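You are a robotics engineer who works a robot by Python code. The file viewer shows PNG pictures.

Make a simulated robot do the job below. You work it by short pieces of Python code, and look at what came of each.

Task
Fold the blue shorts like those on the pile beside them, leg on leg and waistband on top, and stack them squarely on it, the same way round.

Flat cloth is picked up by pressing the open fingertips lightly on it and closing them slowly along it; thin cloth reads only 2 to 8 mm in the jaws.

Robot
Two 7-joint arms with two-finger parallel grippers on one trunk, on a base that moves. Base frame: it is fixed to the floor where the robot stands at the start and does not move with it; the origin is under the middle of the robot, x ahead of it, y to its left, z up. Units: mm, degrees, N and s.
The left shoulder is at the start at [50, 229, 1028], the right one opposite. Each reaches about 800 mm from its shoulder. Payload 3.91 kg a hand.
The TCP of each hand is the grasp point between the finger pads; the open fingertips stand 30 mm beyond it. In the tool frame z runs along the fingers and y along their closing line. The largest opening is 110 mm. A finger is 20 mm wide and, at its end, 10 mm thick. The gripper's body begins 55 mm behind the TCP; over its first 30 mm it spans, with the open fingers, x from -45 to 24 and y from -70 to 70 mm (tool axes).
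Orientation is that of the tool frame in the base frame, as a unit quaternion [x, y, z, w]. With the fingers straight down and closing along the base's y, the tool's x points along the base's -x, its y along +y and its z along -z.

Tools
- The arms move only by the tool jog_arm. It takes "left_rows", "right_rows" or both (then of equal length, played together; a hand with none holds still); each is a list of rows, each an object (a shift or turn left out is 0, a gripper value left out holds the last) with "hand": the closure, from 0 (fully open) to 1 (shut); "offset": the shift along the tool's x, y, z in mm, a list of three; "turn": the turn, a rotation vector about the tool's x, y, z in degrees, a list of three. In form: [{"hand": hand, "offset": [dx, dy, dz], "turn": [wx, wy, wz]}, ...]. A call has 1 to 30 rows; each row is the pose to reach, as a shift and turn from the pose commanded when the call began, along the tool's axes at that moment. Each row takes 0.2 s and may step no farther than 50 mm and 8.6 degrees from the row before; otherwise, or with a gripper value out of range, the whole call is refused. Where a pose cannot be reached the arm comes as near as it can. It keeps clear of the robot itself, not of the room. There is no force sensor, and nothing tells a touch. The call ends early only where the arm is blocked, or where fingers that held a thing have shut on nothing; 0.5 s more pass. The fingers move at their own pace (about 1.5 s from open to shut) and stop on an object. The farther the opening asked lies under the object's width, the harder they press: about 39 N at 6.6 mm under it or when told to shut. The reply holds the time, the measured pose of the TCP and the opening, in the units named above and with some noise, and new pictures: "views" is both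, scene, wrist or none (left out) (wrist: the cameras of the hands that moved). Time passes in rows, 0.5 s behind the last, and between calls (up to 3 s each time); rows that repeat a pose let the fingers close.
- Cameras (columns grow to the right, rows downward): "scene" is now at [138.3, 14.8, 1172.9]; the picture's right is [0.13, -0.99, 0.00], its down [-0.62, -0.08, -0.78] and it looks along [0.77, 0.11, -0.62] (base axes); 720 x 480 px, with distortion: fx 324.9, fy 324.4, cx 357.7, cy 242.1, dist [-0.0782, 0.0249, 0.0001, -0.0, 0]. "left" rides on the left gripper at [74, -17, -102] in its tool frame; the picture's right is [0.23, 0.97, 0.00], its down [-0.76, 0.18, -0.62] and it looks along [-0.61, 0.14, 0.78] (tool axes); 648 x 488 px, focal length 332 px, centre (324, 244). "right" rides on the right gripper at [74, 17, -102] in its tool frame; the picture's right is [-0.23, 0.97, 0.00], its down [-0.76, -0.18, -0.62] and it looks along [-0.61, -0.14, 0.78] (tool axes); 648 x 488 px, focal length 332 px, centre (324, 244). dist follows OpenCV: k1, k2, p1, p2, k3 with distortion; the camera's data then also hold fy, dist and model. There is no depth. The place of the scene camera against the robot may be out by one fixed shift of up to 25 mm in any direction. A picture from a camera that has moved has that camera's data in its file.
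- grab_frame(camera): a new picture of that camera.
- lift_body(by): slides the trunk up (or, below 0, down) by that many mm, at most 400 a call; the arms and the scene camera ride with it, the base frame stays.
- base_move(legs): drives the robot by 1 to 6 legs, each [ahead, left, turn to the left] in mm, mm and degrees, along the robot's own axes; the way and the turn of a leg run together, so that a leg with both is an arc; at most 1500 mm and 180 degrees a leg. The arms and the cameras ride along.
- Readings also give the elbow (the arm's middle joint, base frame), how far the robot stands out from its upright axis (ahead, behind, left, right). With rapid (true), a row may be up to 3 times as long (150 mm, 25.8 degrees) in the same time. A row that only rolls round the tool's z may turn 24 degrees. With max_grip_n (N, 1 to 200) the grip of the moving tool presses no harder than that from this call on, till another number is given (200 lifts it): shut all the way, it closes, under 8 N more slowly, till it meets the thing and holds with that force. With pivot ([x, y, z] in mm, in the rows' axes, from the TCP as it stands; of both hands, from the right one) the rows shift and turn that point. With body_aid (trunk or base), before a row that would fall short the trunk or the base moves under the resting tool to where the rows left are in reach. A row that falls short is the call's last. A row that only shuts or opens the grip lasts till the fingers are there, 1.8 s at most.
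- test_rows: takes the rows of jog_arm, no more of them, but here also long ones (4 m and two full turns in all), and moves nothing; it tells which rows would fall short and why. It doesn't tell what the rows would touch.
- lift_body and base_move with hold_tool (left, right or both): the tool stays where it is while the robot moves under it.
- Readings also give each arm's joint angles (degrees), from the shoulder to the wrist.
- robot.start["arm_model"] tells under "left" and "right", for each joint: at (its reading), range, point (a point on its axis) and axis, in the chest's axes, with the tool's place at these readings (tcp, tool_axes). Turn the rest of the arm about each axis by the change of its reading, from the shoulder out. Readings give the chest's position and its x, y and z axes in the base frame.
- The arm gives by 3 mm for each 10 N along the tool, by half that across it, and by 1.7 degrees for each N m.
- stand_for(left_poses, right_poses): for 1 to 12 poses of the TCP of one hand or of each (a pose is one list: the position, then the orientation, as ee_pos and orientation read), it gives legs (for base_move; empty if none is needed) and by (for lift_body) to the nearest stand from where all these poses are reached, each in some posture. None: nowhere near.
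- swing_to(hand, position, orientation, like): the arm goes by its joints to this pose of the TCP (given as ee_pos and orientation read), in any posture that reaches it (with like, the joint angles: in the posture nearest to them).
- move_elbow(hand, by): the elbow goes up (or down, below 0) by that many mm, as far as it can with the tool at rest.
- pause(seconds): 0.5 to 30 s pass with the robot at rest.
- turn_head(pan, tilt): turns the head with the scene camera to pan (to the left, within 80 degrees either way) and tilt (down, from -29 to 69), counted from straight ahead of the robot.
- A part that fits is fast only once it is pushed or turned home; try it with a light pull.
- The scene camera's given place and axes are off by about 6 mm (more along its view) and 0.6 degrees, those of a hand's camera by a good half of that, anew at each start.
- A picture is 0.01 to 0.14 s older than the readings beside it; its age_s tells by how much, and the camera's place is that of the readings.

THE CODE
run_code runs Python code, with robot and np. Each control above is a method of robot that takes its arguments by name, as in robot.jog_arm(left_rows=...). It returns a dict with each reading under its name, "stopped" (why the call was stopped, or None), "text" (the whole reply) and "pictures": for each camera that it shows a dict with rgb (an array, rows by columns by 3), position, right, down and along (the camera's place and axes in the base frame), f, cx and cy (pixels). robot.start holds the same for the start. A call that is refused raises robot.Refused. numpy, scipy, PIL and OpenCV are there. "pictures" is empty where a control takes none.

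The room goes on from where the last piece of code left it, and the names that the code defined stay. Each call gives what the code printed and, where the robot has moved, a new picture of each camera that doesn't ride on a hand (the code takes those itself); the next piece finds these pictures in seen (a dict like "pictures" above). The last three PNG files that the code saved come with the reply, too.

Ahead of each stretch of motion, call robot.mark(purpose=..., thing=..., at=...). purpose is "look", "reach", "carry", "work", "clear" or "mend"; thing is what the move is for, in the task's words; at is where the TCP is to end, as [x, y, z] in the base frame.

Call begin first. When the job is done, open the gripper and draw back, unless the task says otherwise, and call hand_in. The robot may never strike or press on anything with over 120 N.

Request:
begin()

```text
The code runs in /workdir/runs/start0.
clock: 0.0
left_ee_pos: [472.2, 270.4, 1064.4]
left_orientation: [0.004, 1.0, -0.003, 0.001]
left_gripper_width: 109.9
left_joint angles: [139.0, 41.7, -122.5, 83.7, -55.9, 97.4, -146.5]
left_elbow: [217.0, 423.2, 1204.0]
right_ee_pos: [381.5, -160.0, 1098.8]
right_orientation: [0.0, 1.0, -0.002, -0.001]
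right_gripper_width: 109.9
right_joint angles: [143.6, 36.7, -110.6, 98.6, -47.1, 98.4, -122.8]
right_elbow: [209.8, -399.2, 1233.1]
trunk travel left (down, up): [-248.0, 255.0]
robot x, y, heading: [1.1, -0.3, 0.2]
stands out: [520.0, 300.0, 500.0, 470.0]
chest position: [0.0, -0.1, 1027.6]
chest axes: [[1.0, 0.0, 0.0], [0.0, 1.0, 0.0], [0.0, 0.0, 1.0]]
head pan, tilt: [7.7, 38.7]
at 0 s; pictures: scene
```

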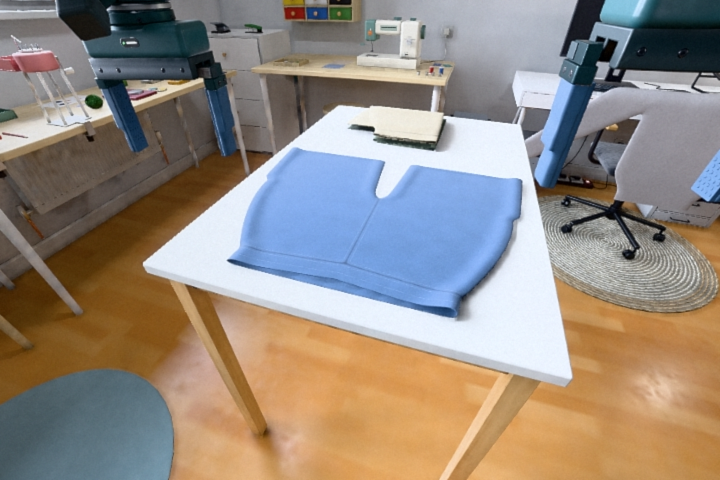

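```python
from PIL import Image
import cv2, json
print(robot.start.keys())
for k,v in robot.start.items():
    if k not in ('pictures','text'): print(k, v)
pics={}
for c in ['scene','left','right']:
    r=robot.grab_frame(camera=c)
    p=r['pictures'][c]; pics[c]=p
    print(c,{k:v for k,v in p.items() if k!='rgb'})
    im=Image.fromarray(p['rgb']); im=im.resize((im.width*2,im.height*2),Image.LANCZOS); im.save(f'{c}0.png')
```

```text
dict_keys(['stopped', 'text', 'clock', 'left_ee_pos', 'left_orientation', 'left_gripper_width', 'left_joint angles', 'left_elbow', 'right_ee_pos', 'right_orientation', 'right_gripper_width', 'right_joint angles', 'right_elbow', 'trunk travel left (down, up)', 'robot x, y, heading', 'stands out', 'chest position', 'chest axes', 'head pan, tilt', 'pictures', 'arm_model'])
stopped None
clock 0.0
left_ee_pos [472.2, 270.4, 1064.4]
left_orientation [0.004, 1.0, -0.003, 0.001]
left_gripper_width 109.9
left_joint angles [139.0, 41.7, -122.5, 83.7, -55.9, 97.4, -146.5]
left_elbow [217.0, 423.2, 1204.0]
right_ee_pos [381.5, -160.0, 1098.8]
right_orientation [0.0, 1.0, -0.002, -0.001]
right_gripper_width 109.9
right_joint angles [143.6, 36.7, -110.6, 98.6, -47.1, 98.4, -122.8]
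right_elbow [209.8, -399.2, 1233.1]
trunk travel left (down, up) [-248.0, 255.0]
robot x, y, heading [1.1, -0.3, 0.2]
stands out [520.0, 300.0, 500.0, 470.0]
chest position [0.0, -0.1, 1027.6]
chest axes [[1.0, 0.0, 0.0], [0.0, 1.0, 0.0], [0.0, 0.0, 1.0]]
head pan, tilt [7.7, 38.7]
arm_model {'left': {'at': [139.03, 41.72, -122.54, 83.73, -55.88, 97.36, -146.53], 'range': [[-66.0, 170.0], [-23.0, 147.0], [-147.0, 147.0], [2.0, 144.0], [-164.0, 164.0], [-115.0, 115.0], [-172.0, 172.0]], 'point': [[50.0, 164.6, 0.0], [50.0, 229.0, 0.0], [95.5, 290.9, 52.4], [217.2, 422.7, 176.1], [304.2, 384.3, 199.9], [472.1, 271.5, 226.8], [472.1, 271.2, 171.8]], 'axis': [[0.0, -1.0, 0.0], [-0.7551, 0.0, 0.6556], [-0.4893, -0.6655, -0.5636], [0.4018, 0.4015, -0.823], [-0.8229, 0.5527, -0.1321], [0.558, 0.8298, -0.0043], [-0.0009, 0.0058, 1.0]], 'slides': [False, False, False, False, False, False, False], 'tcp': [472.2, 270.4, 36.8], 'tool_axes': [[-1.0, 0.0078, -0.0009], [0.0078, 1.0, -0.0058], [0.0009, -0.0058, -1.0]]}, 'right': {'at': [143.64, 36.7, -110.61, 98.64, -47.07, 98.39, -122.84], 'range': [[-66.0, 170.0], [-23.0, 147.0], [-147.0, 147.0], [2.0, 144.0], [-164.0, 164.0], [-115.0, 115.0], [-172.0, 172.0]], 'point': [[50.0, -164.6, 0.0], [50.0, -229.0, 0.0], [94.2, -284.6, 60.0], [209.7, -399.3, 205.0], [272.4, -329.0, 232.1], [382.0, -159.3, 261.1], [381.9, -159.5, 206.1]], 'axis': [[0.0, -1.0, 0.0], [0.8053, 0.0, -0.5929], [0.4753, -0.5977, 0.6456], [-0.629, 0.2823, 0.7244], [0.5368, 0.8317, 0.142], [-0.8401, 0.5424, -0.0005], [-0.0017, -0.0036, -1.0]], 'slides': [False, False, False, False, False, False, False], 'tcp': [381.6, -160.0, 71.1], 'tool_axes': [[-1.0, 0.0, 0.0017], [0.0, 1.0, -0.0036], [-0.0017, -0.0036, -1.0]]}}
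scene {'position': array([ 138.3,   14.8, 1172.9]), 'right': array([ 0.1347, -0.9909,  0.    ]), 'down': array([-0.6189, -0.0842, -0.7809]), 'along': array([ 0.7738,  0.1052, -0.6246]), 'f': 324.9, 'cx': 357.7, 'cy': 242.1, 'fy': 324.4, 'dist': array([-0.0782,  0.0249,  0.0001, -0.    ,  0.    ]), 'model': 'radial', 'age_s': 0.043}
left {'position': array([ 398.2,  254.3, 1166.6]), 'right': array([-0.2183,  0.9759, -0.0061]), 'down': array([0.7614, 0.1742, 0.6244]), 'along': array([ 0.6104,  0.1317, -0.7811]), 'f': 332.4, 'cx': 324.0, 'cy': 244.0, 'age_s': 0.025}
right {'position': array([ 307.1, -142.6, 1201. ]), 'right': array([ 0.2282,  0.9736, -0.0032]), 'down': array([ 0.7613, -0.1765,  0.6239]), 'along': array([ 0.6069, -0.1448, -0.7815]), 'f': 332.4, 'cx': 324.0, 'cy': 244.0, 'age_s': 0.053}
at 0 s; pictures: scene0.png, left0.png, right0.png
```

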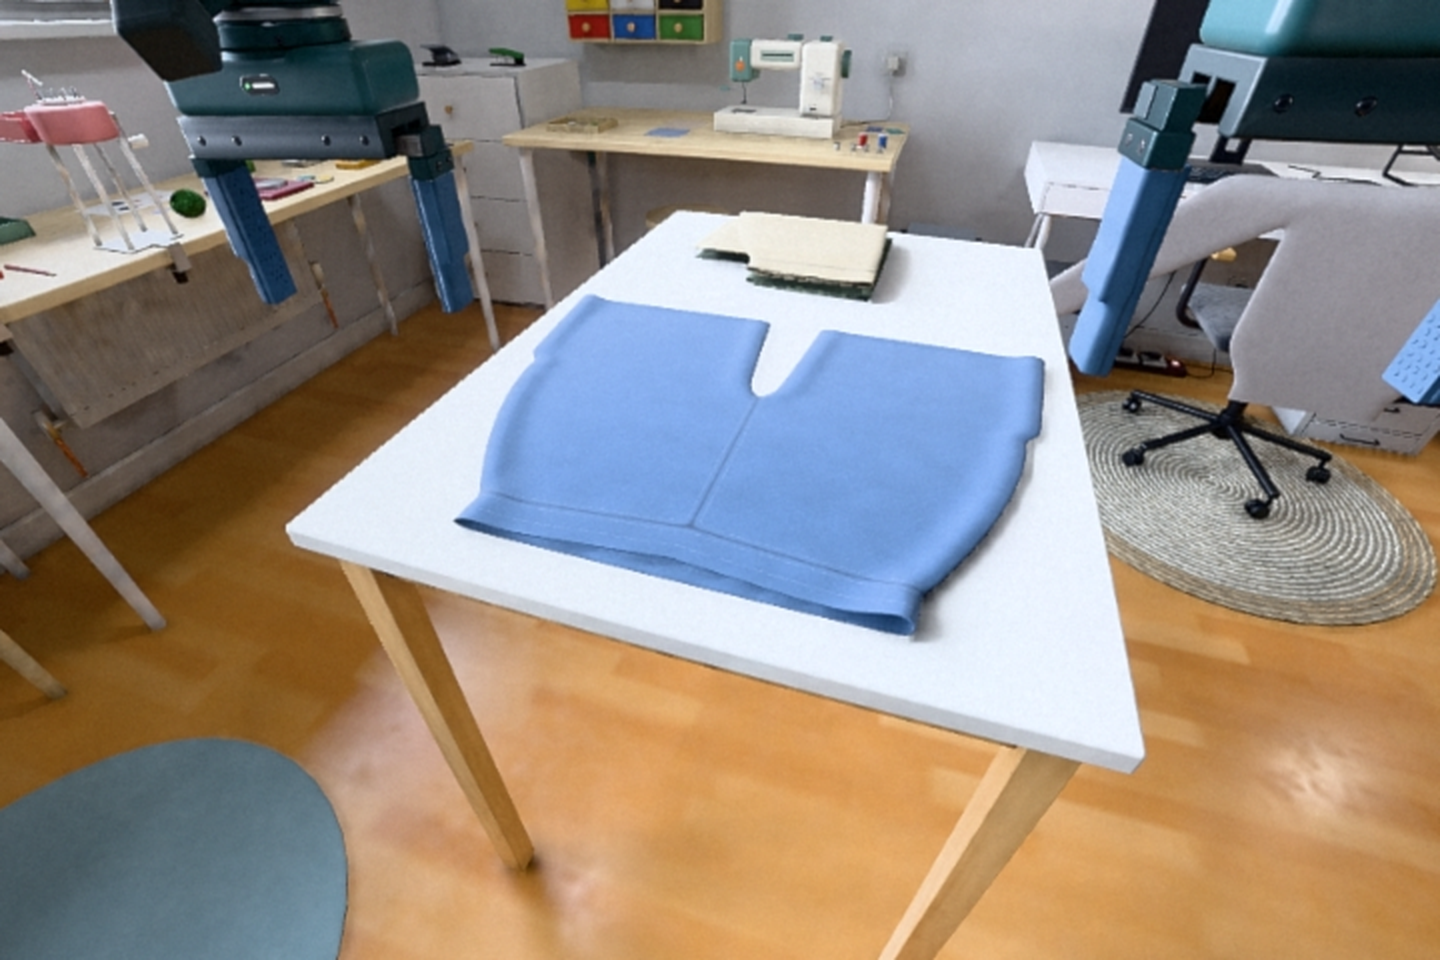

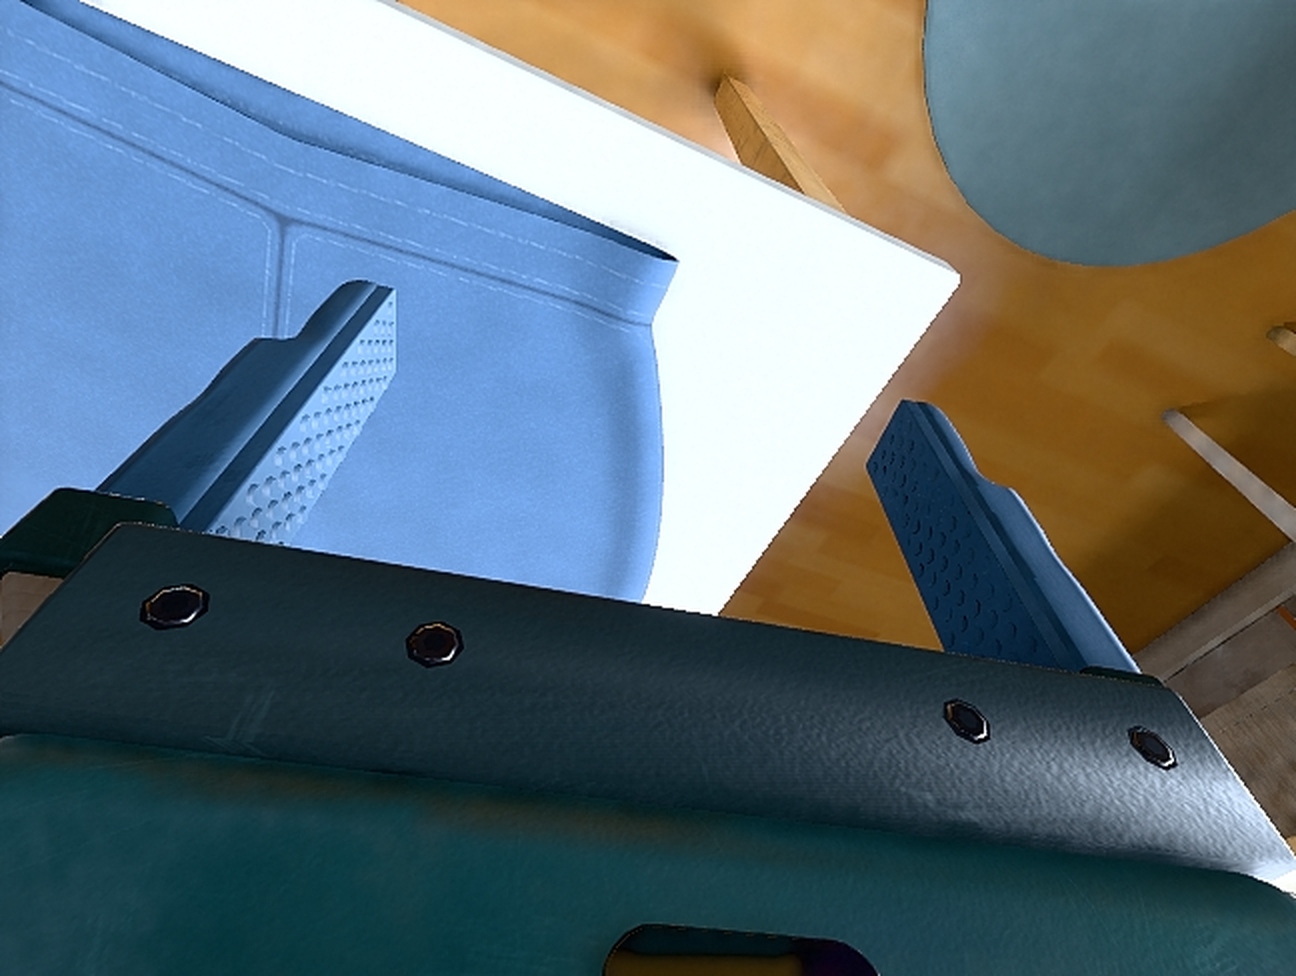

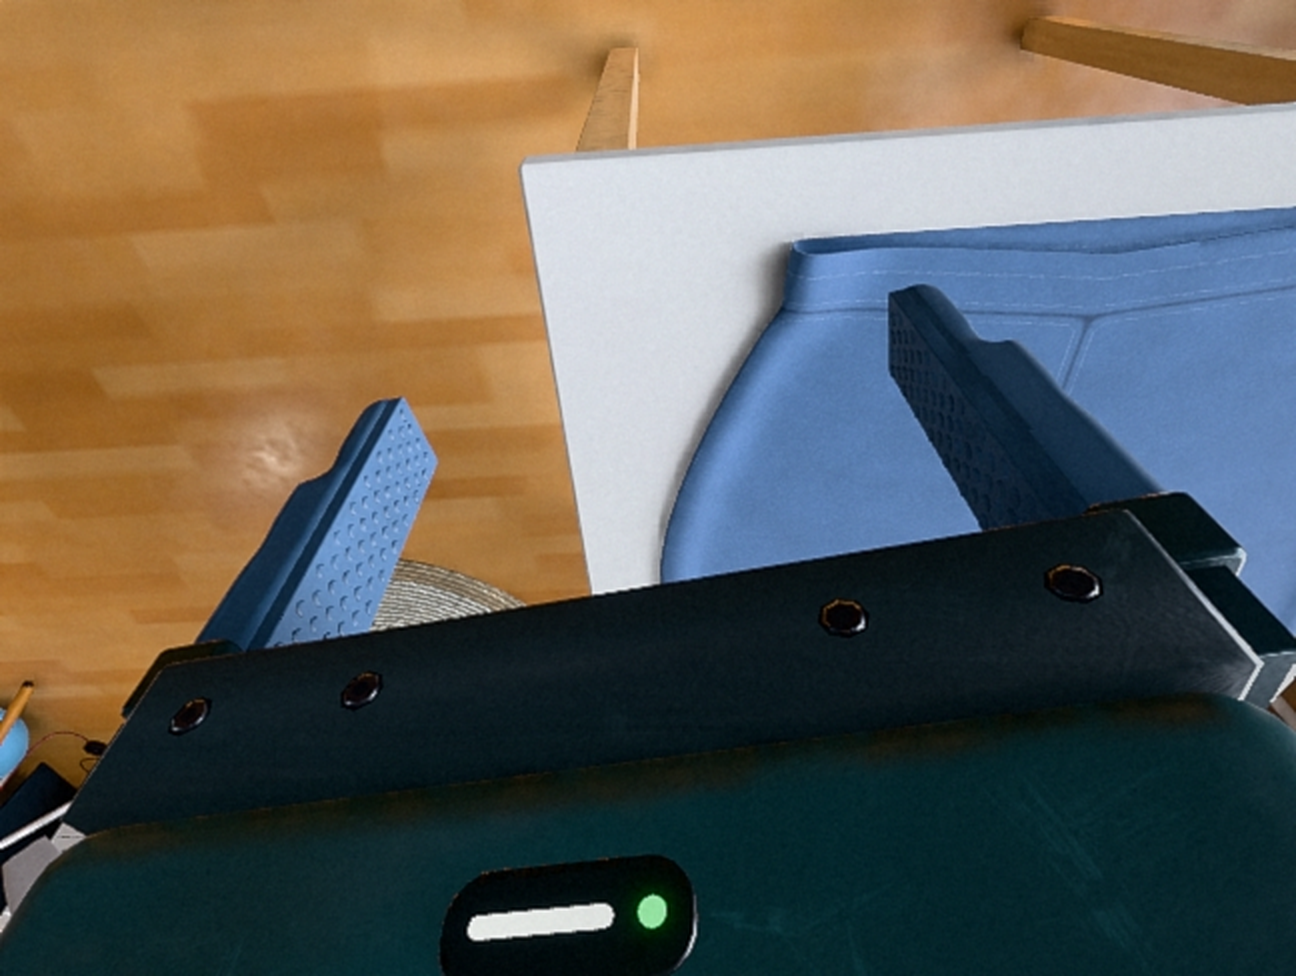

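```python
from scipy.spatial.transform import Rotation as Rot
def Kd(p):
    K=np.array([[p['f'],0,p['cx']],[0,p.get('fy',p['f']),p['cy']],[0,0,1.]])
    d=np.array(p.get('dist',np.zeros(5)),float)
    return K,d
def Rc(p): return np.stack([p['right'],p['down'],p['along']],1)
def ray(p,uv):
    K,d=Kd(p)
    n=cv2.undistortPoints(np.array([[uv]],float),K,d)[0,0]
    v=Rc(p)@np.array([n[0],n[1],1.]); return np.array(p['position'],float),v/np.linalg.norm(v)
def onz(p,uv,z):
    o,v=ray(p,uv); return o+v*(z-o[2])/v[2]
def proj(p,X):
    K,d=Kd(p); X=np.atleast_2d(np.array(X,float))
    Xc=(X-p['position'])@Rc(p)
    uv,_=cv2.projectPoints(Xc,np.zeros(3),np.zeros(3),K,d); return uv[:,0]
def tri(obs):
    A=np.zeros((3,3));b=np.zeros(3);rs=[]
    for p,uv in obs:
        o,v=ray(p,uv);M=np.eye(3)-np.outer(v,v);A+=M;b+=M@o;rs.append((o,M))
    X=np.linalg.solve(A,b)
    return X,[round(float(np.linalg.norm(M@(X-o))),1) for o,M in rs]
np.set_printoptions(precision=1,suppress=True)
S,L,R=pics['scene'],pics['left'],pics['right']
h=lambda u,v:((u-.5)/2,(v-.5)/2)
print('NL corner',tri([(S,h(287,526)),(L,h(958,276))]))
print('NR corner',tri([(S,h(1143,758)),(R,h(524,165))]))
print('seam T',tri([(S,h(693,526)),(L,h(284,221)),(R,h(1088,318))]))
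print('waist L',tri([(S,h(455,520)),(L,h(678,261))]))
print('waist R',tri([(S,h(913,633)),(R,h(795,240))]))
print('leg NL',tri([(S,h(520,868)),(L,h(725,76)),(R,h(1025,35))]))
def crop(p,box,s,name):
    im=Image.fromarray(p['rgb']).crop(box); im=im.resize((im.width*s,im.height*s),Image.BICUBIC); im.save(name)
crop(S,(330,90,470,165),10,'c1.png')
crop(S,(210,130,540,330),4,'c2.png')
```

```text
NL corner (array([501. , 455.9, 789.8]), [1.9, 1.9])
NR corner (array([ 383.6, -237.6,  773.4]), [0.2, 0.2])
seam T (array([546.3,  88.3, 799.7]), [3.3, 3.4, 0.5])
waist L (array([523.9, 297.5, 797.5]), [0.6, 0.6])
waist R (array([457. , -88.2, 791.6]), [0.5, 0.5])
leg NL (array([517.6, 392.5,  -6.6]), [9.9, 6.4, 10.3])
at 0 s; pictures: c1.png, c2.png
```

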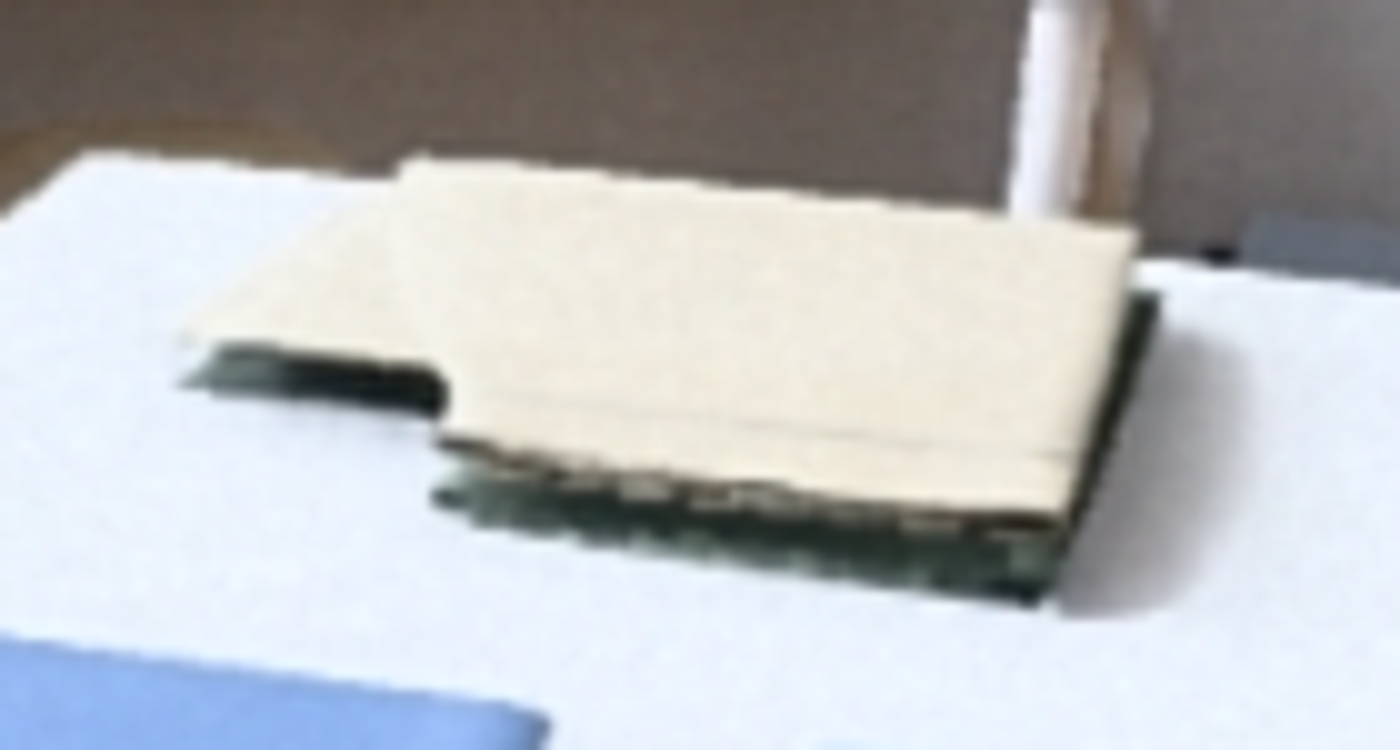

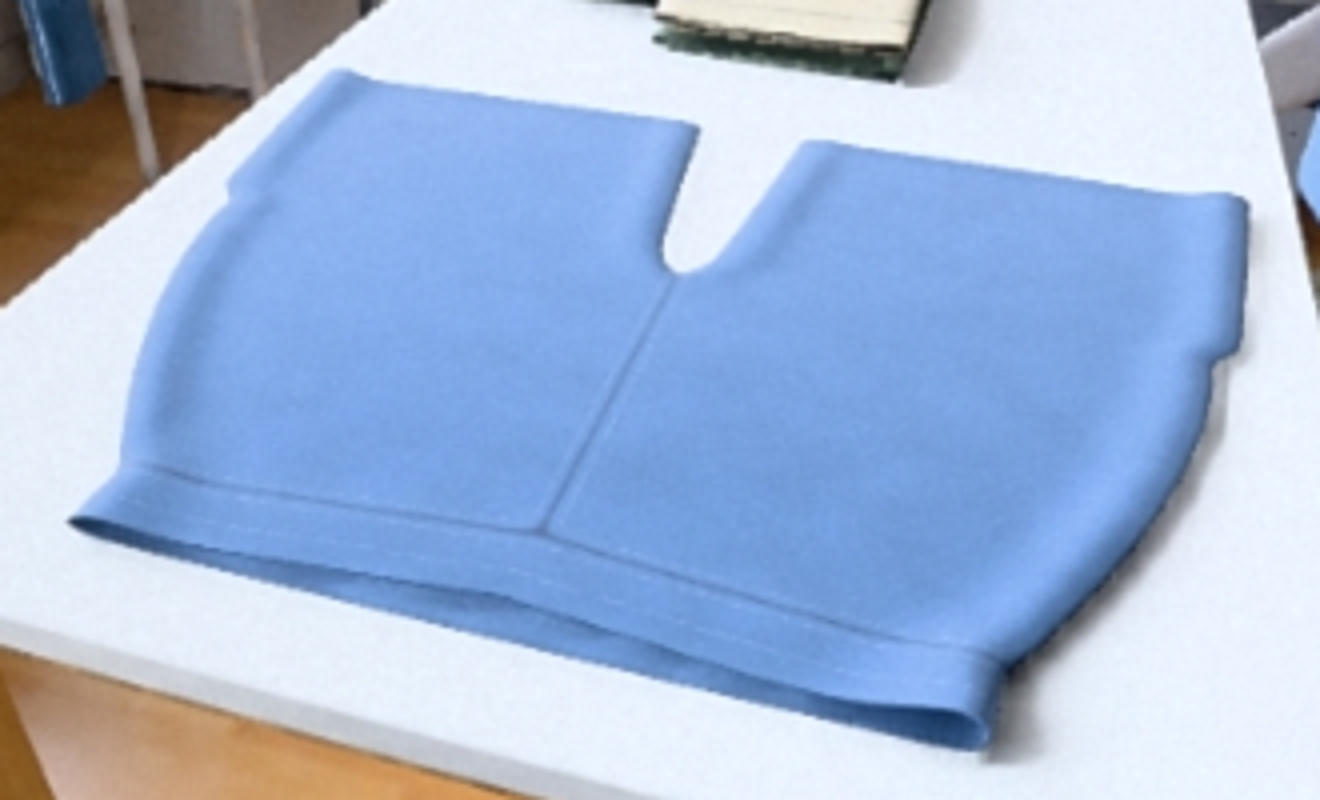

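```python
from PIL import ImageDraw
def topview(p,z,xr,yr,s=1.0,name=None,grid=50,pts=None):
    # image up=+x, left=+y
    W=int((yr[1]-yr[0])*s);H=int((xr[1]-xr[0])*s)
    u,v=np.meshgrid(np.arange(W),np.arange(H))
    X=np.stack([xr[1]-v/s,yr[1]-u/s,np.full(u.shape,z,float)],-1).reshape(-1,3)
    Xc=(X-p['position'])@Rc(p);K,d=Kd(p)
    x=Xc[:,0]/Xc[:,2];y=Xc[:,1]/Xc[:,2];r2=x*x+y*y;k=1+d[0]*r2+d[1]*r2*r2
    mx=(K[0,0]*x*k+K[0,2]);my=(K[1,1]*y*k+K[1,2]);mx[Xc[:,2]<=1]=-9
    out=cv2.remap(p['rgb'],mx.reshape(H,W).astype('f'),my.reshape(H,W).astype('f'),cv2.INTER_CUBIC)
    im=Image.fromarray(out);dr=ImageDraw.Draw(im)
    if grid:
        for gx in range(int(np.ceil(xr[0]/grid))*grid,int(xr[1]),grid):
            dr.text((2,(xr[1]-gx)*s-5),str(gx),fill=(255,0,0))
            for gy in range(int(np.ceil(yr[0]/grid))*grid,int(yr[1]),grid):
                a,b=(yr[1]-gy)*s,(xr[1]-gx)*s
                dr.line([a-3,b,a+3,b],fill=(255,0,0));dr.line([a,b-3,a,b+3],fill=(255,0,0))
        for gy in range(int(np.ceil(yr[0]/grid))*grid,int(yr[1]),grid):
            dr.text(((yr[1]-gy)*s-8,2),str(gy),fill=(255,0,0))
    if pts is not None:
        for q in pts:
            a,b=(yr[1]-q[1])*s,(xr[1]-q[0])*s; dr.ellipse([a-3,b-3,a+3,b+3],outline=(0,255,0))
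    if name: im.save(name)
    return im
topview(S,782,(330,1700),(-450,550),1.0,'t0.png')
for z in (770,780,790):
    print(z,[onz(S,h(*q),z)[:2] for q in [(287,526),(1143,758),(1041,250),(677,210)]], onz(L,h(958,276),z)[:2], onz(R,h(524,165),z)[:2])
```

```text
770 [array([520.7, 476.6]), array([ 385.8, -239.5]), array([1432.8, -435.4]), array([1574.7,  295.4])] [505.2 468.2] [ 384.1 -238.5]
780 [array([511.2, 465.2]), array([ 379.7, -233.2]), array([1400.6, -424.2]), array([1539.1,  288.5])] [502.5 462.8] [ 382.3 -236.3]
790 [array([501.7, 453.7]), array([ 373.5, -226.9]), array([1368.5, -413. ]), array([1503.4,  281.5])] [499.8 457.4] [ 380.5 -234. ]
at 0 s; pictures: t0.png
```

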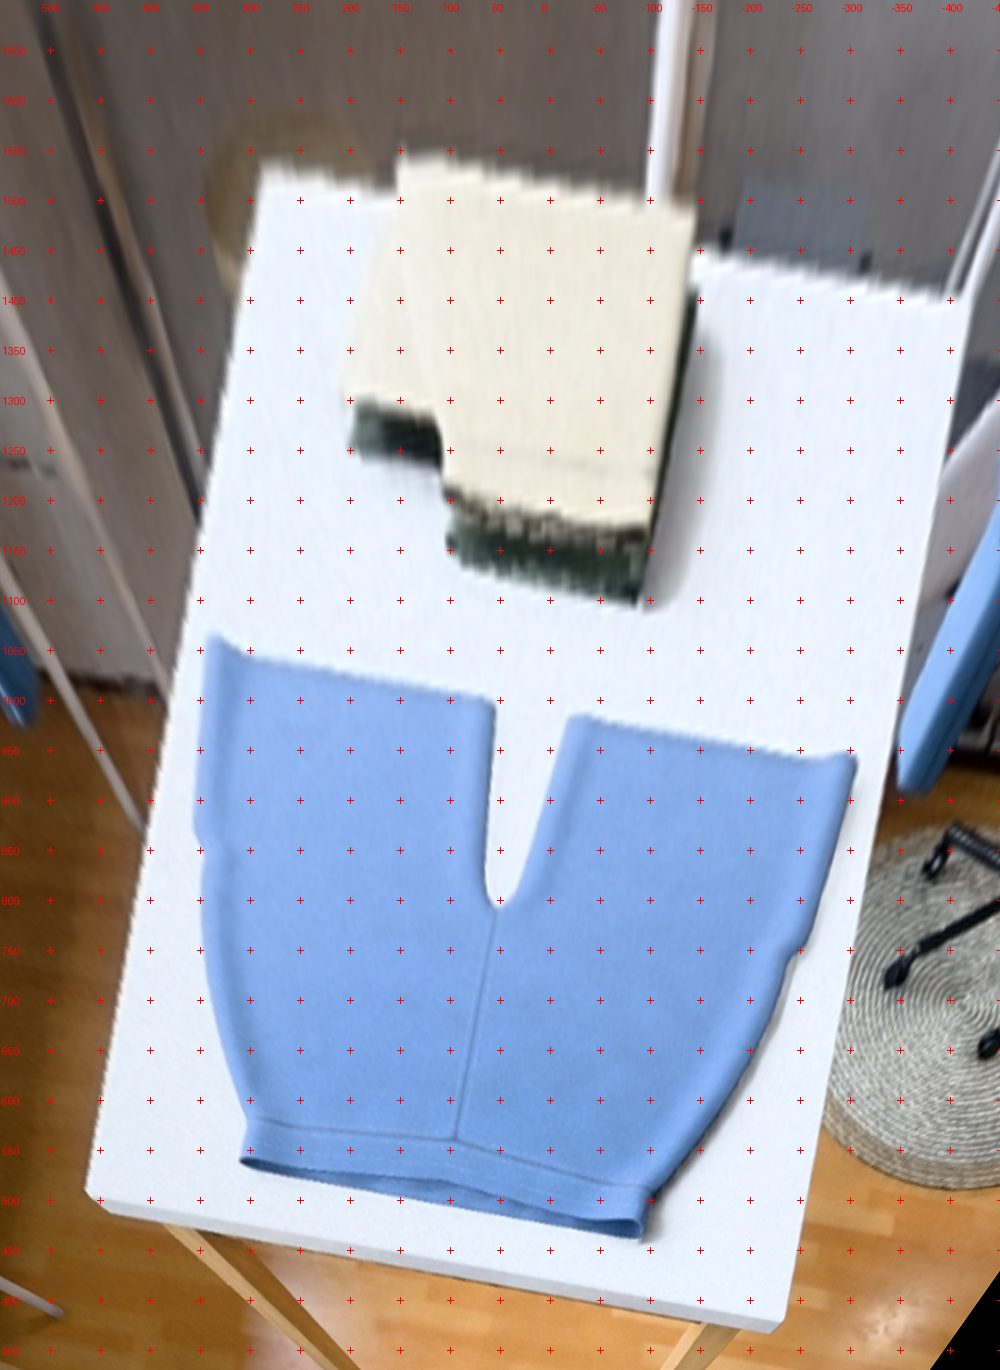

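```python
im=topview(S,0,(200,3400),(-2000,2200),0.3,'f0.png',grid=250)
im=topview(L,0,(-400,1500),(-500,1800),0.4,'f1.png',grid=250)
im=topview(R,0,(-400,1800),(-2000,600),0.4,'f2.png',grid=250)
```

```text
at 0 s; pictures: f0.png, f1.png, f2.png
```

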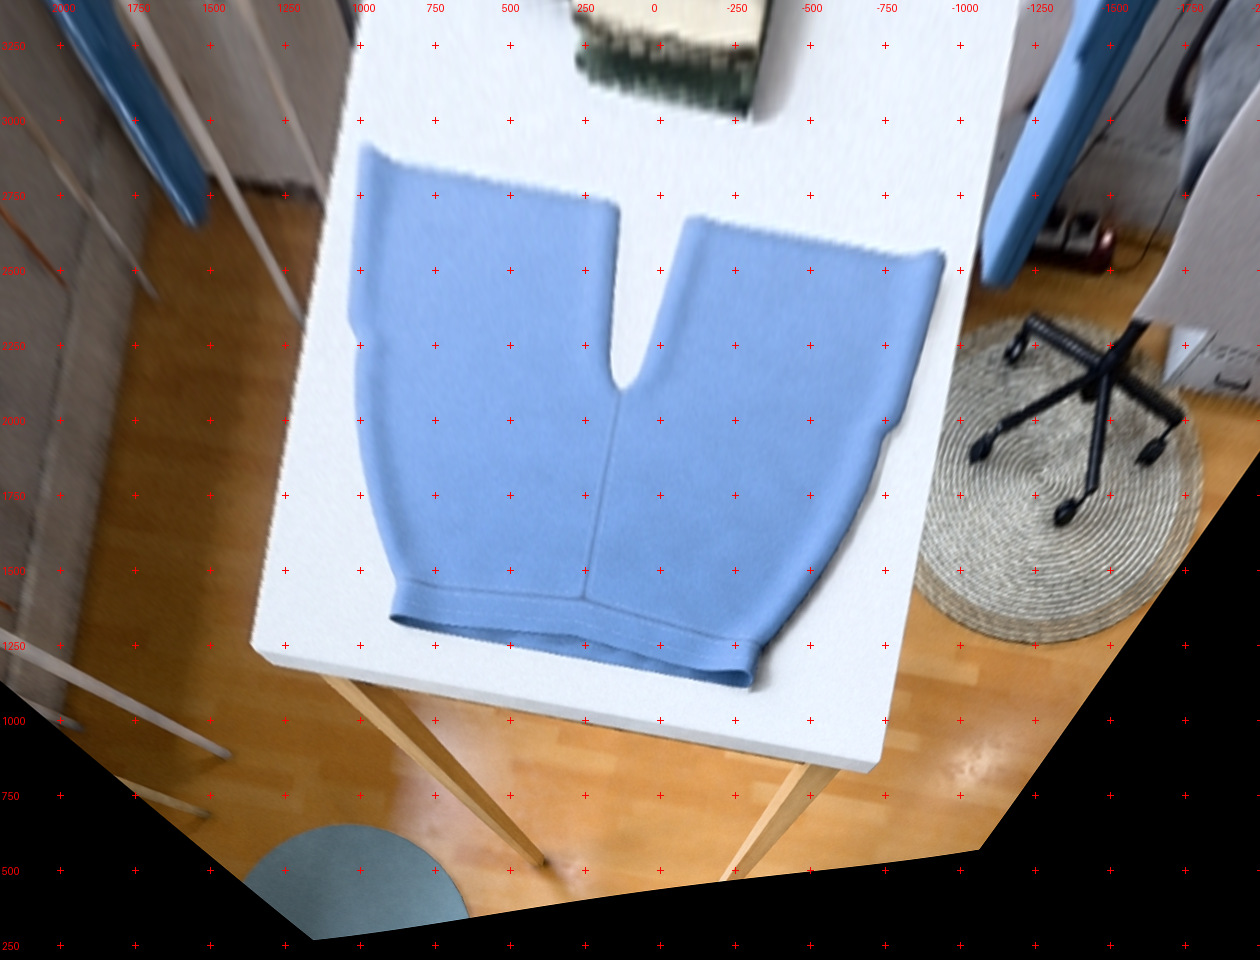

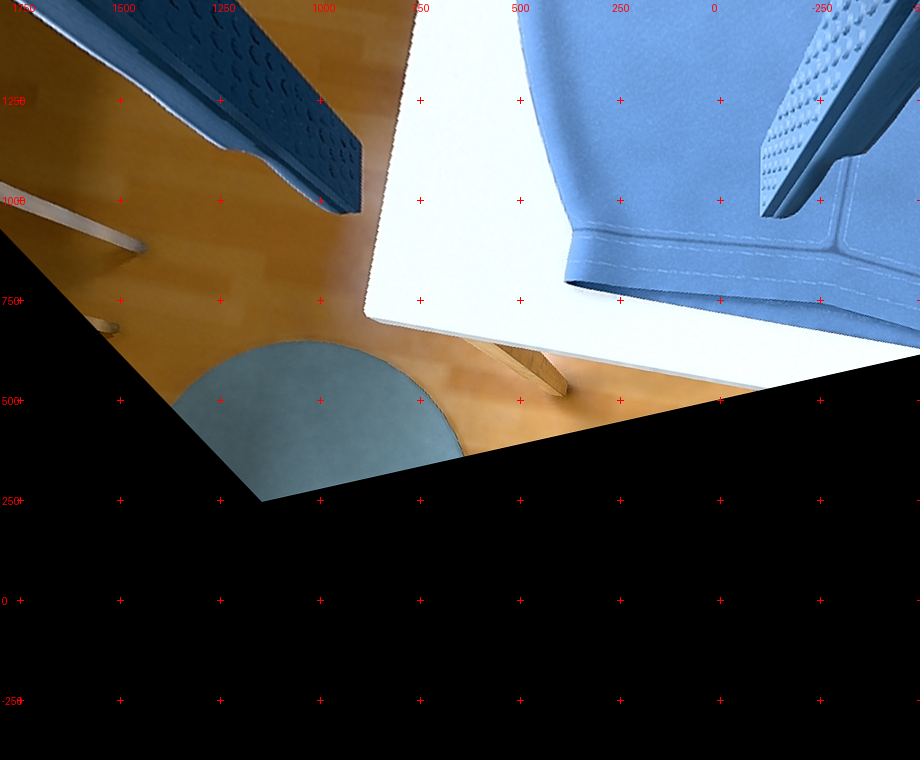

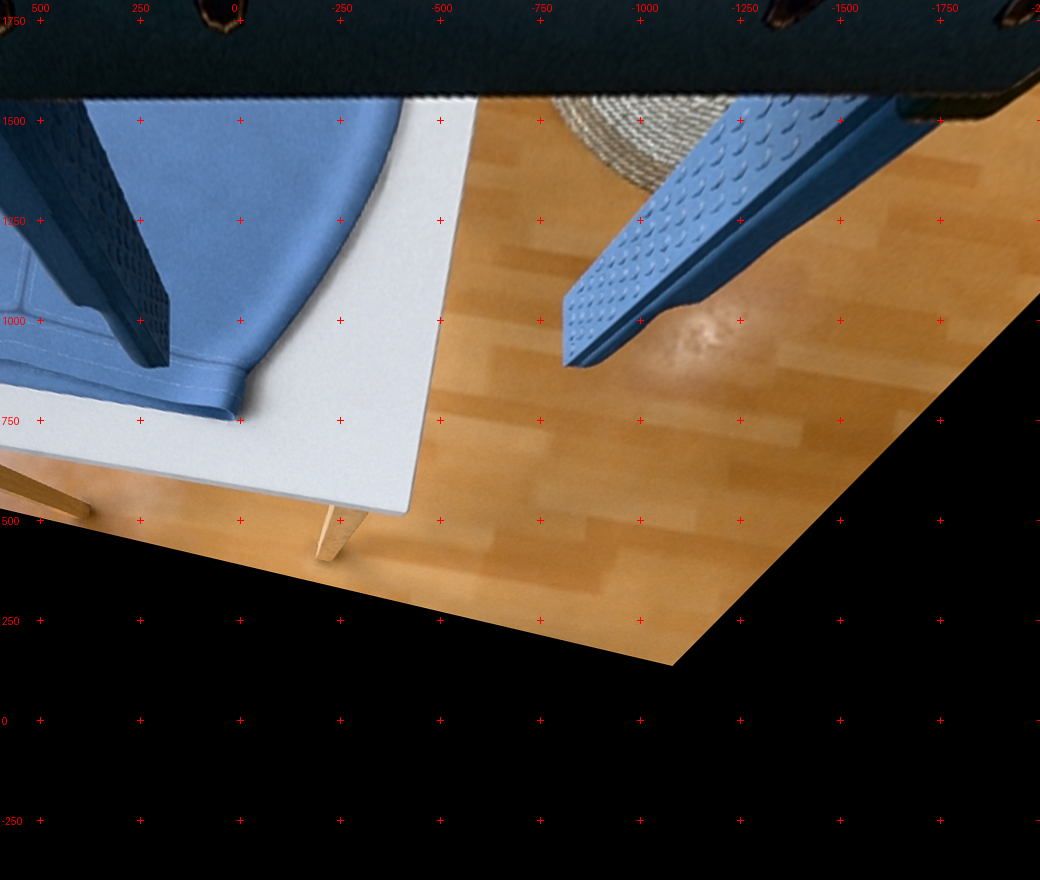

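```python
robot.mark(purpose="look",thing="the floor beside the table",at=[381.5,-160,1098.8])
r=robot.turn_head(pan=-45,tilt=69)
print(r['text'])
D=r['pictures']['scene']
im=Image.fromarray(D['rgb']); im.resize((1440,960),Image.LANCZOS).save('d0.png')
im=topview(D,0,(-900,1500),(-1800,900),0.4,'f1.png',grid=250)
```

```text
clock: 1.6
left_ee_pos: [472.2, 270.4, 1064.4]
left_orientation: [0.004, 1.0, -0.003, 0.001]
left_gripper_width: 109.9
left_joint angles: [139.0, 41.7, -122.5, 83.7, -55.9, 97.4, -146.5]
left_elbow: [217.0, 423.2, 1204.0]
right_ee_pos: [381.5, -160.0, 1098.8]
right_orientation: [0.0, 1.0, -0.002, -0.001]
right_gripper_width: 109.9
right_joint angles: [143.6, 36.7, -110.6, 98.6, -47.1, 98.4, -122.8]
right_elbow: [209.8, -399.2, 1233.1]
trunk travel left (down, up): [-248.0, 255.0]
robot x, y, heading: [1.1, -0.3, 0.2]
stands out: [520.0, 300.0, 500.0, 470.0]
chest position: [0.0, -0.1, 1027.6]
chest axes: [[1.0, 0.0, 0.0], [0.0, 1.0, 0.0], [0.0, 0.0, 1.0]]
head pan, tilt: [-45.1, 68.7]
at 2 s; pictures: scene, d0.png, f1.png
```

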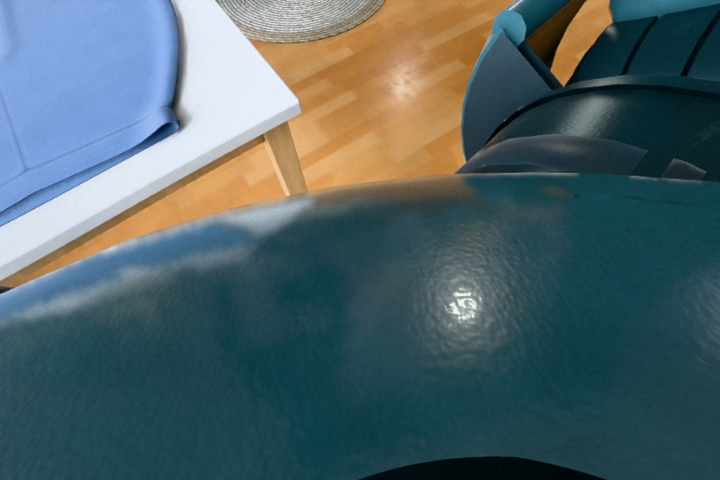

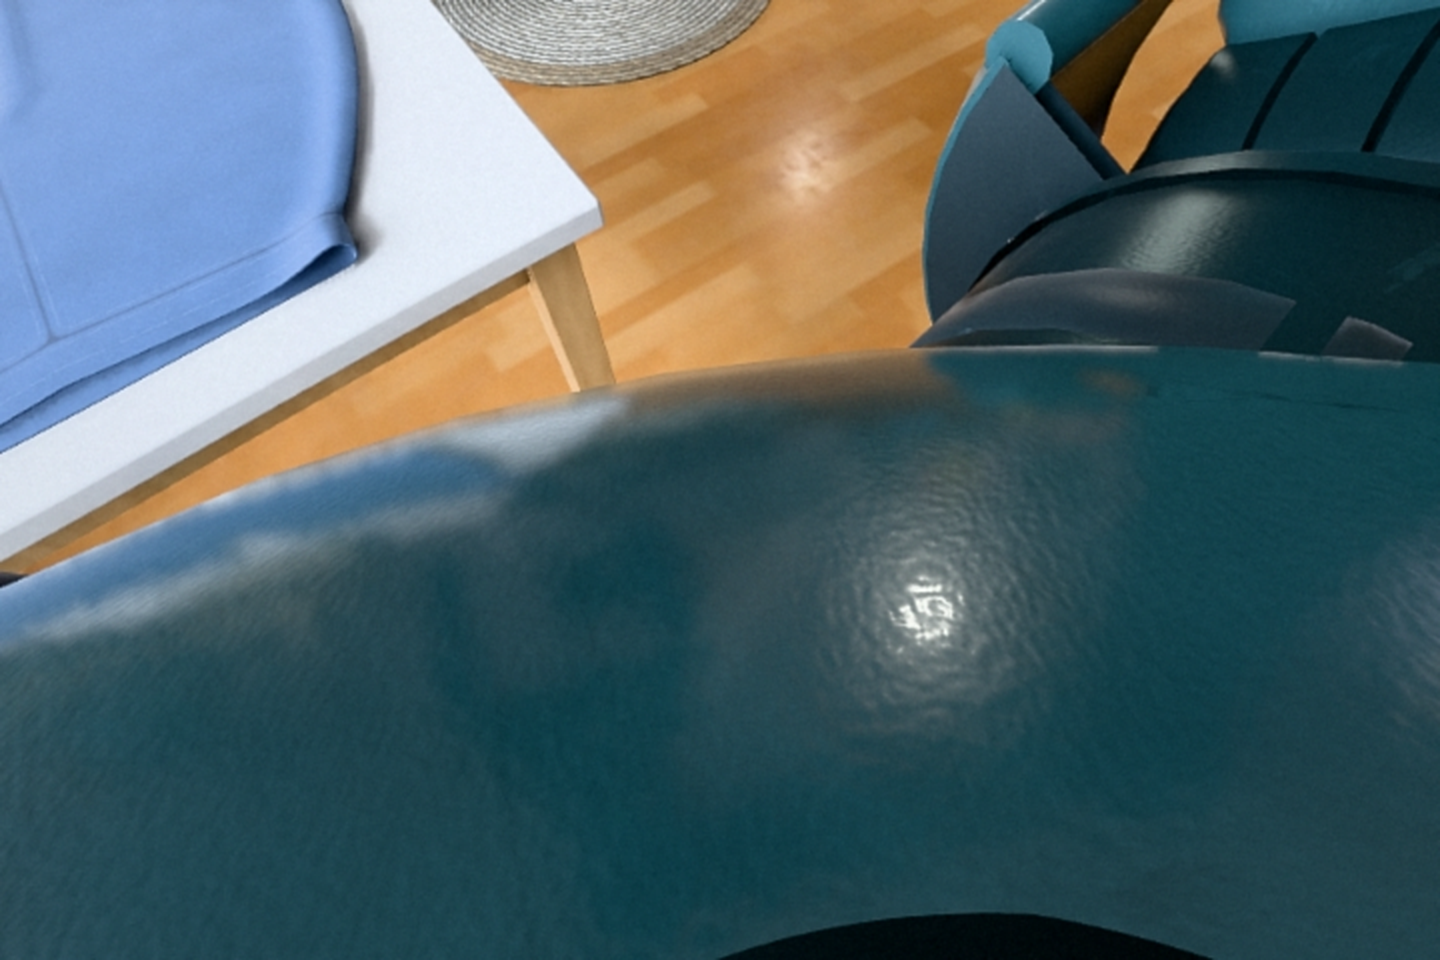

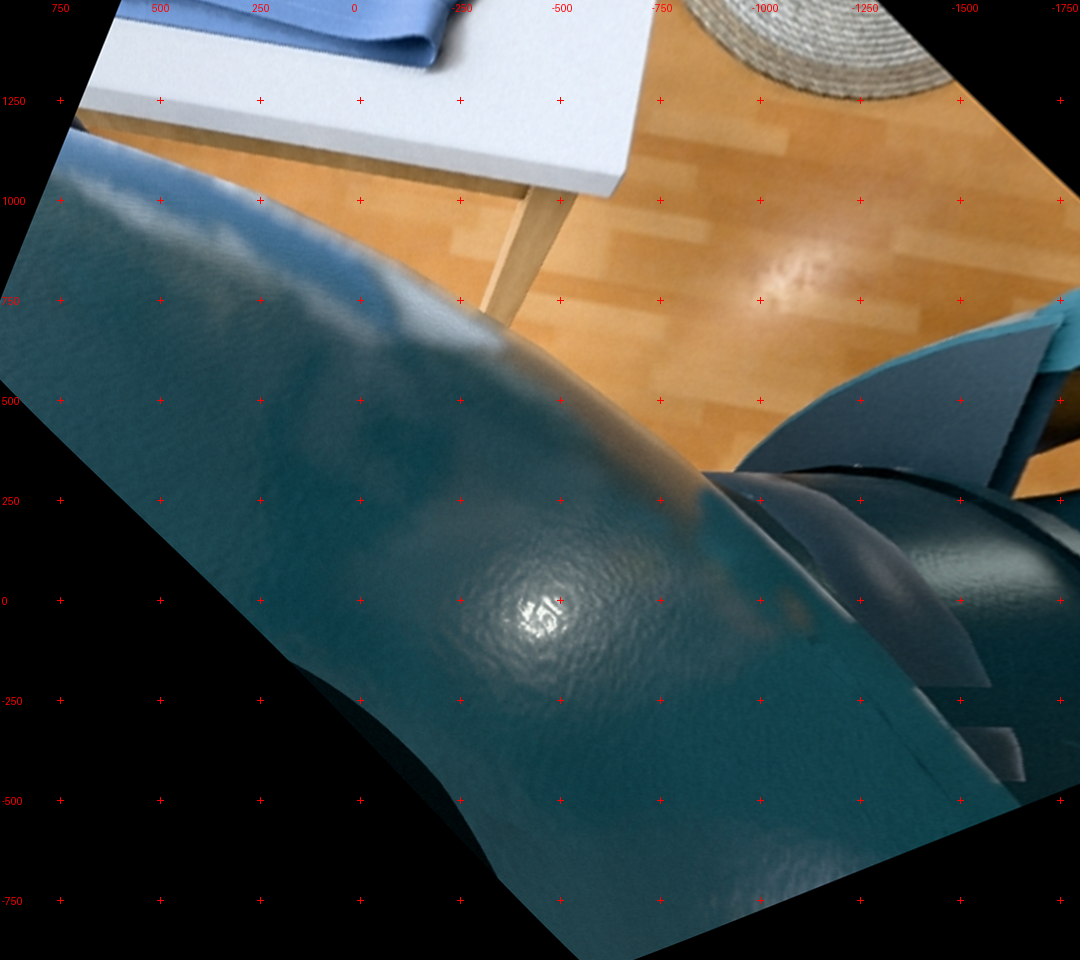

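```python
from scipy.optimize import least_squares
from scipy.spatial.transform import Slerp
AM=robot.start['arm_model']
def fk(side,q,full=False):
    m=AM[side];T=np.eye(4);pts=[]
    for i in range(7):
        a=np.array(m['axis'][i],float);a/=np.linalg.norm(a);p=np.array(m['point'][i],float)
        pts.append(T[:3,:3]@p+T[:3,3])
        Ri=Rot.from_rotvec(a*np.radians(q[i]-m['at'][i])).as_matrix()
        Ti=np.eye(4);Ti[:3,:3]=Ri;Ti[:3,3]=p-Ri@p;T=T@Ti
    P=T[:3,:3]@np.array(m['tcp'])+T[:3,3];Rm=T[:3,:3]@np.array(m['tool_axes']).T
    return (P,Rm,np.array(pts)) if full else (P,Rm)
def ik(side,P,Rm,q0=None):
    m=AM[side];q0=np.array(m['at'] if q0 is None else q0,float);rg=np.array(m['range'])
    def f(q):
        p,r=fk(side,q);return np.r_[p-P,np.degrees(Rot.from_matrix(Rm.T@r).as_rotvec())*5,(q-q0)*0.01]
    s=least_squares(f,np.clip(q0,rg[:,0]+2.1,rg[:,1]-2.1),bounds=(rg[:,0]+2,rg[:,1]-2))
    return s.x,np.linalg.norm(s.fun[:6])
RD=np.diag([-1.,1,-1])
def Rz(a): return Rot.from_euler('z',a,degrees=True).as_matrix()
def Rax(ax,a): ax=np.array(ax,float); return Rot.from_rotvec(ax/np.linalg.norm(ax)*np.radians(a)).as_matrix()
last=r
cmd={}
def sync(r,sides=('left','right')):
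    for s in sides: cmd[s]=(np.array(r[s+'_ee_pos'],float),Rot.from_quat(r[s+'_orientation']).as_matrix())
sync(last)
def rows_of(side,poses):
    P0,R0=cmd[side];out=[]
    for P,Rm,w in poses:
        d={'offset':[float(x) for x in R0.T@(np.array(P)-P0)],'turn':[float(x) for x in np.degrees(Rot.from_matrix(R0.T@Rm).as_rotvec())]}
        if w is not None: d['hand']=float(np.clip(1-w/110.,0,1))
        out.append(d)
    return out
def ease(t): return t*t*(3-2*t)
def seg(P0,R0,P1,R1,n,w=None,e=ease):
    rv=Rot.from_matrix(R0.T@R1).as_rotvec();out=[]
    for i in range(1,n+1):
        t=e(i/n);out.append((np.array(P0)*(1-t)+np.array(P1)*t,R0@Rot.from_rotvec(rv*t).as_matrix(),w))
    return out
def brief(r):
    print('t',r['clock'],'stopped',r['stopped'],'base',r['robot x, y, heading'],'chest',r['chest position'],'out',r['stands out'])
    for s in ('left','right'): print(' ',s,r[s+'_ee_pos'],r[s+'_orientation'],'w',r[s+'_gripper_width'],'q',r[s+'_joint angles'],'elb',r[s+'_elbow'])
def play(left=None,right=None,views='none',**kw):
    global last
    a={}
    if left: a['left_rows']=rows_of('left',left)
    if right: a['right_rows']=rows_of('right',right)
    r=robot.jog_arm(views=views,**a,**kw);last=r
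    for s,p in (('left',left),('right',right)):
        if p:
            if r['stopped']: sync(r,(s,))
            else: cmd[s]=(np.array(p[-1][0],float),p[-1][1])
    brief(r);return r
def test(left=None,right=None):
    a={}
    if left: a['left_rows']=rows_of('left',left)
    if right: a['right_rows']=rows_of('right',right)
    t=robot.test_rows(**a);print(t['text'] if isinstance(t,dict) else t);return t
def save(p,name,s=2):
    im=Image.fromarray(p['rgb']);im.resize((int(im.width*s),int(im.height*s)),Image.LANCZOS).save(name)
for side,sg in (('left',1),('right',-1)):
    for x in (330,400,500,580,630,650):
        q,e=ik(side,np.array([x,sg*225,812-1027.6]),Rz(sg*90)@RD)
        print(side,x,q,round(e,1),fk(side,q,True)[2][3])
lp=seg(*cmd['left'],[480,240,1064],Rz(90)@RD,17,50)
rp=seg(*cmd['right'],[400,-230,1064],Rz(-90)@RD,17,50)
t=test(lp,rp)
```

```text
left 330 [ 124.4   55.  -135.   132.8  -85.9   65.9  -20.7] 0.0 [214.3 474.7  95.5]
left 400 [ 126.8   43.5 -141.2  117.5  -75.2   58.4  -32.1] 0.0 [246.3 433.3 127.4]
left 500 [ 122.4   29.5 -145.    92.5  -57.7   55.9  -51.1] 0.0 [291.4 371.7 133.7]
left 580 [ 111.5   22.5 -139.1   67.1  -52.5   64.5  -63.1] 0.0 [326.7 335.6  92.6]
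left 630 [ 102.1   15.7 -133.2   44.   -51.8   73.1  -72.2] 0.0 [348.5 298.9  49.9]
left 650 [  96.6   10.7 -129.6   29.   -52.7   78.4  -77.9] 0.0 [356.9 271.4  22.6]
right 330 [ 122.1   56.3 -132.2  132.8  -86.7   67.8  -20.6] 0.0 [ 213.5 -478.6   86.6]
right 400 [ 123.2   46.4 -136.2  117.5  -78.    62.2  -31.1] 0.0 [ 245.2 -443.9  110.6]
right 500 [ 119.3   32.9 -139.2   92.5  -63.2   59.8  -48.5] 0.0 [ 290.6 -386.5  117.7]
right 580 [ 109.8   24.2 -134.8   67.1  -56.7   66.4  -61.6] 0.0 [ 326.3 -343.4   84.2]
right 630 [ 101.2   16.5 -130.    44.1  -55.    74.   -71.4] 0.0 [ 348.4 -302.5   45.9]
right 650 [  96.1   11.1 -127.    29.1  -55.2   78.9  -77.5] 0.0 [ 356.8 -273.3   20.8]
every row is in reach
at 2 s; pictures: scene
```

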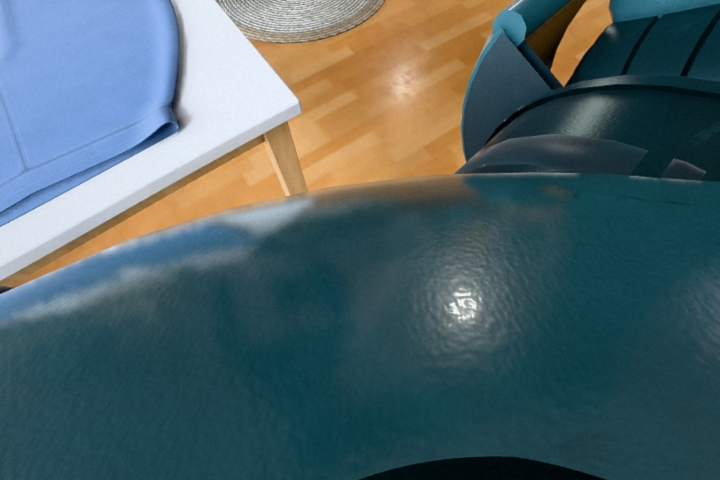

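```python
robot.mark(purpose="reach",thing="the blue shorts' side seam",at=[400,-160,1064])
lp=seg(*cmd['left'],[480,230,1064],Rz(90)@RD,17,50)
rp=seg(*cmd['right'],[400,-160,1064],Rz(-90)@RD,17,50)
r=play(lp,rp,views='wrist')
L1,R1=r['pictures']['left'],r['pictures']['right']
save(L1,'l1.png');save(R1,'r1.png')
im=topview(R1,0,(-1000,1700),(-2200,200),0.4,'f2.png',grid=250)
```

```text
t 5.4 stopped None base [1.1, -0.3, 0.2] chest [-0.1, -0.1, 1027.0] out [540.0, 300.0, 470.0, 460.0]
  left [479.6, 230.0, 1064.2] [0.708, -0.706, 0.001, 0.001] w 50.4 q [139.5, 35.0, -124.8, 82.2, -51.6, 94.1, -53.7] elb [229.8, 394.1, 1219.8]
  right [399.9, -159.6, 1064.6] [0.706, 0.708, -0.001, 0.001] w 50.6 q [145.2, 34.6, -119.7, 99.8, -46.6, 90.4, -36.9] elb [208.8, -391.1, 1239.0]
at 5 s; pictures: scene, l1.png, r1.png, f2.png
```

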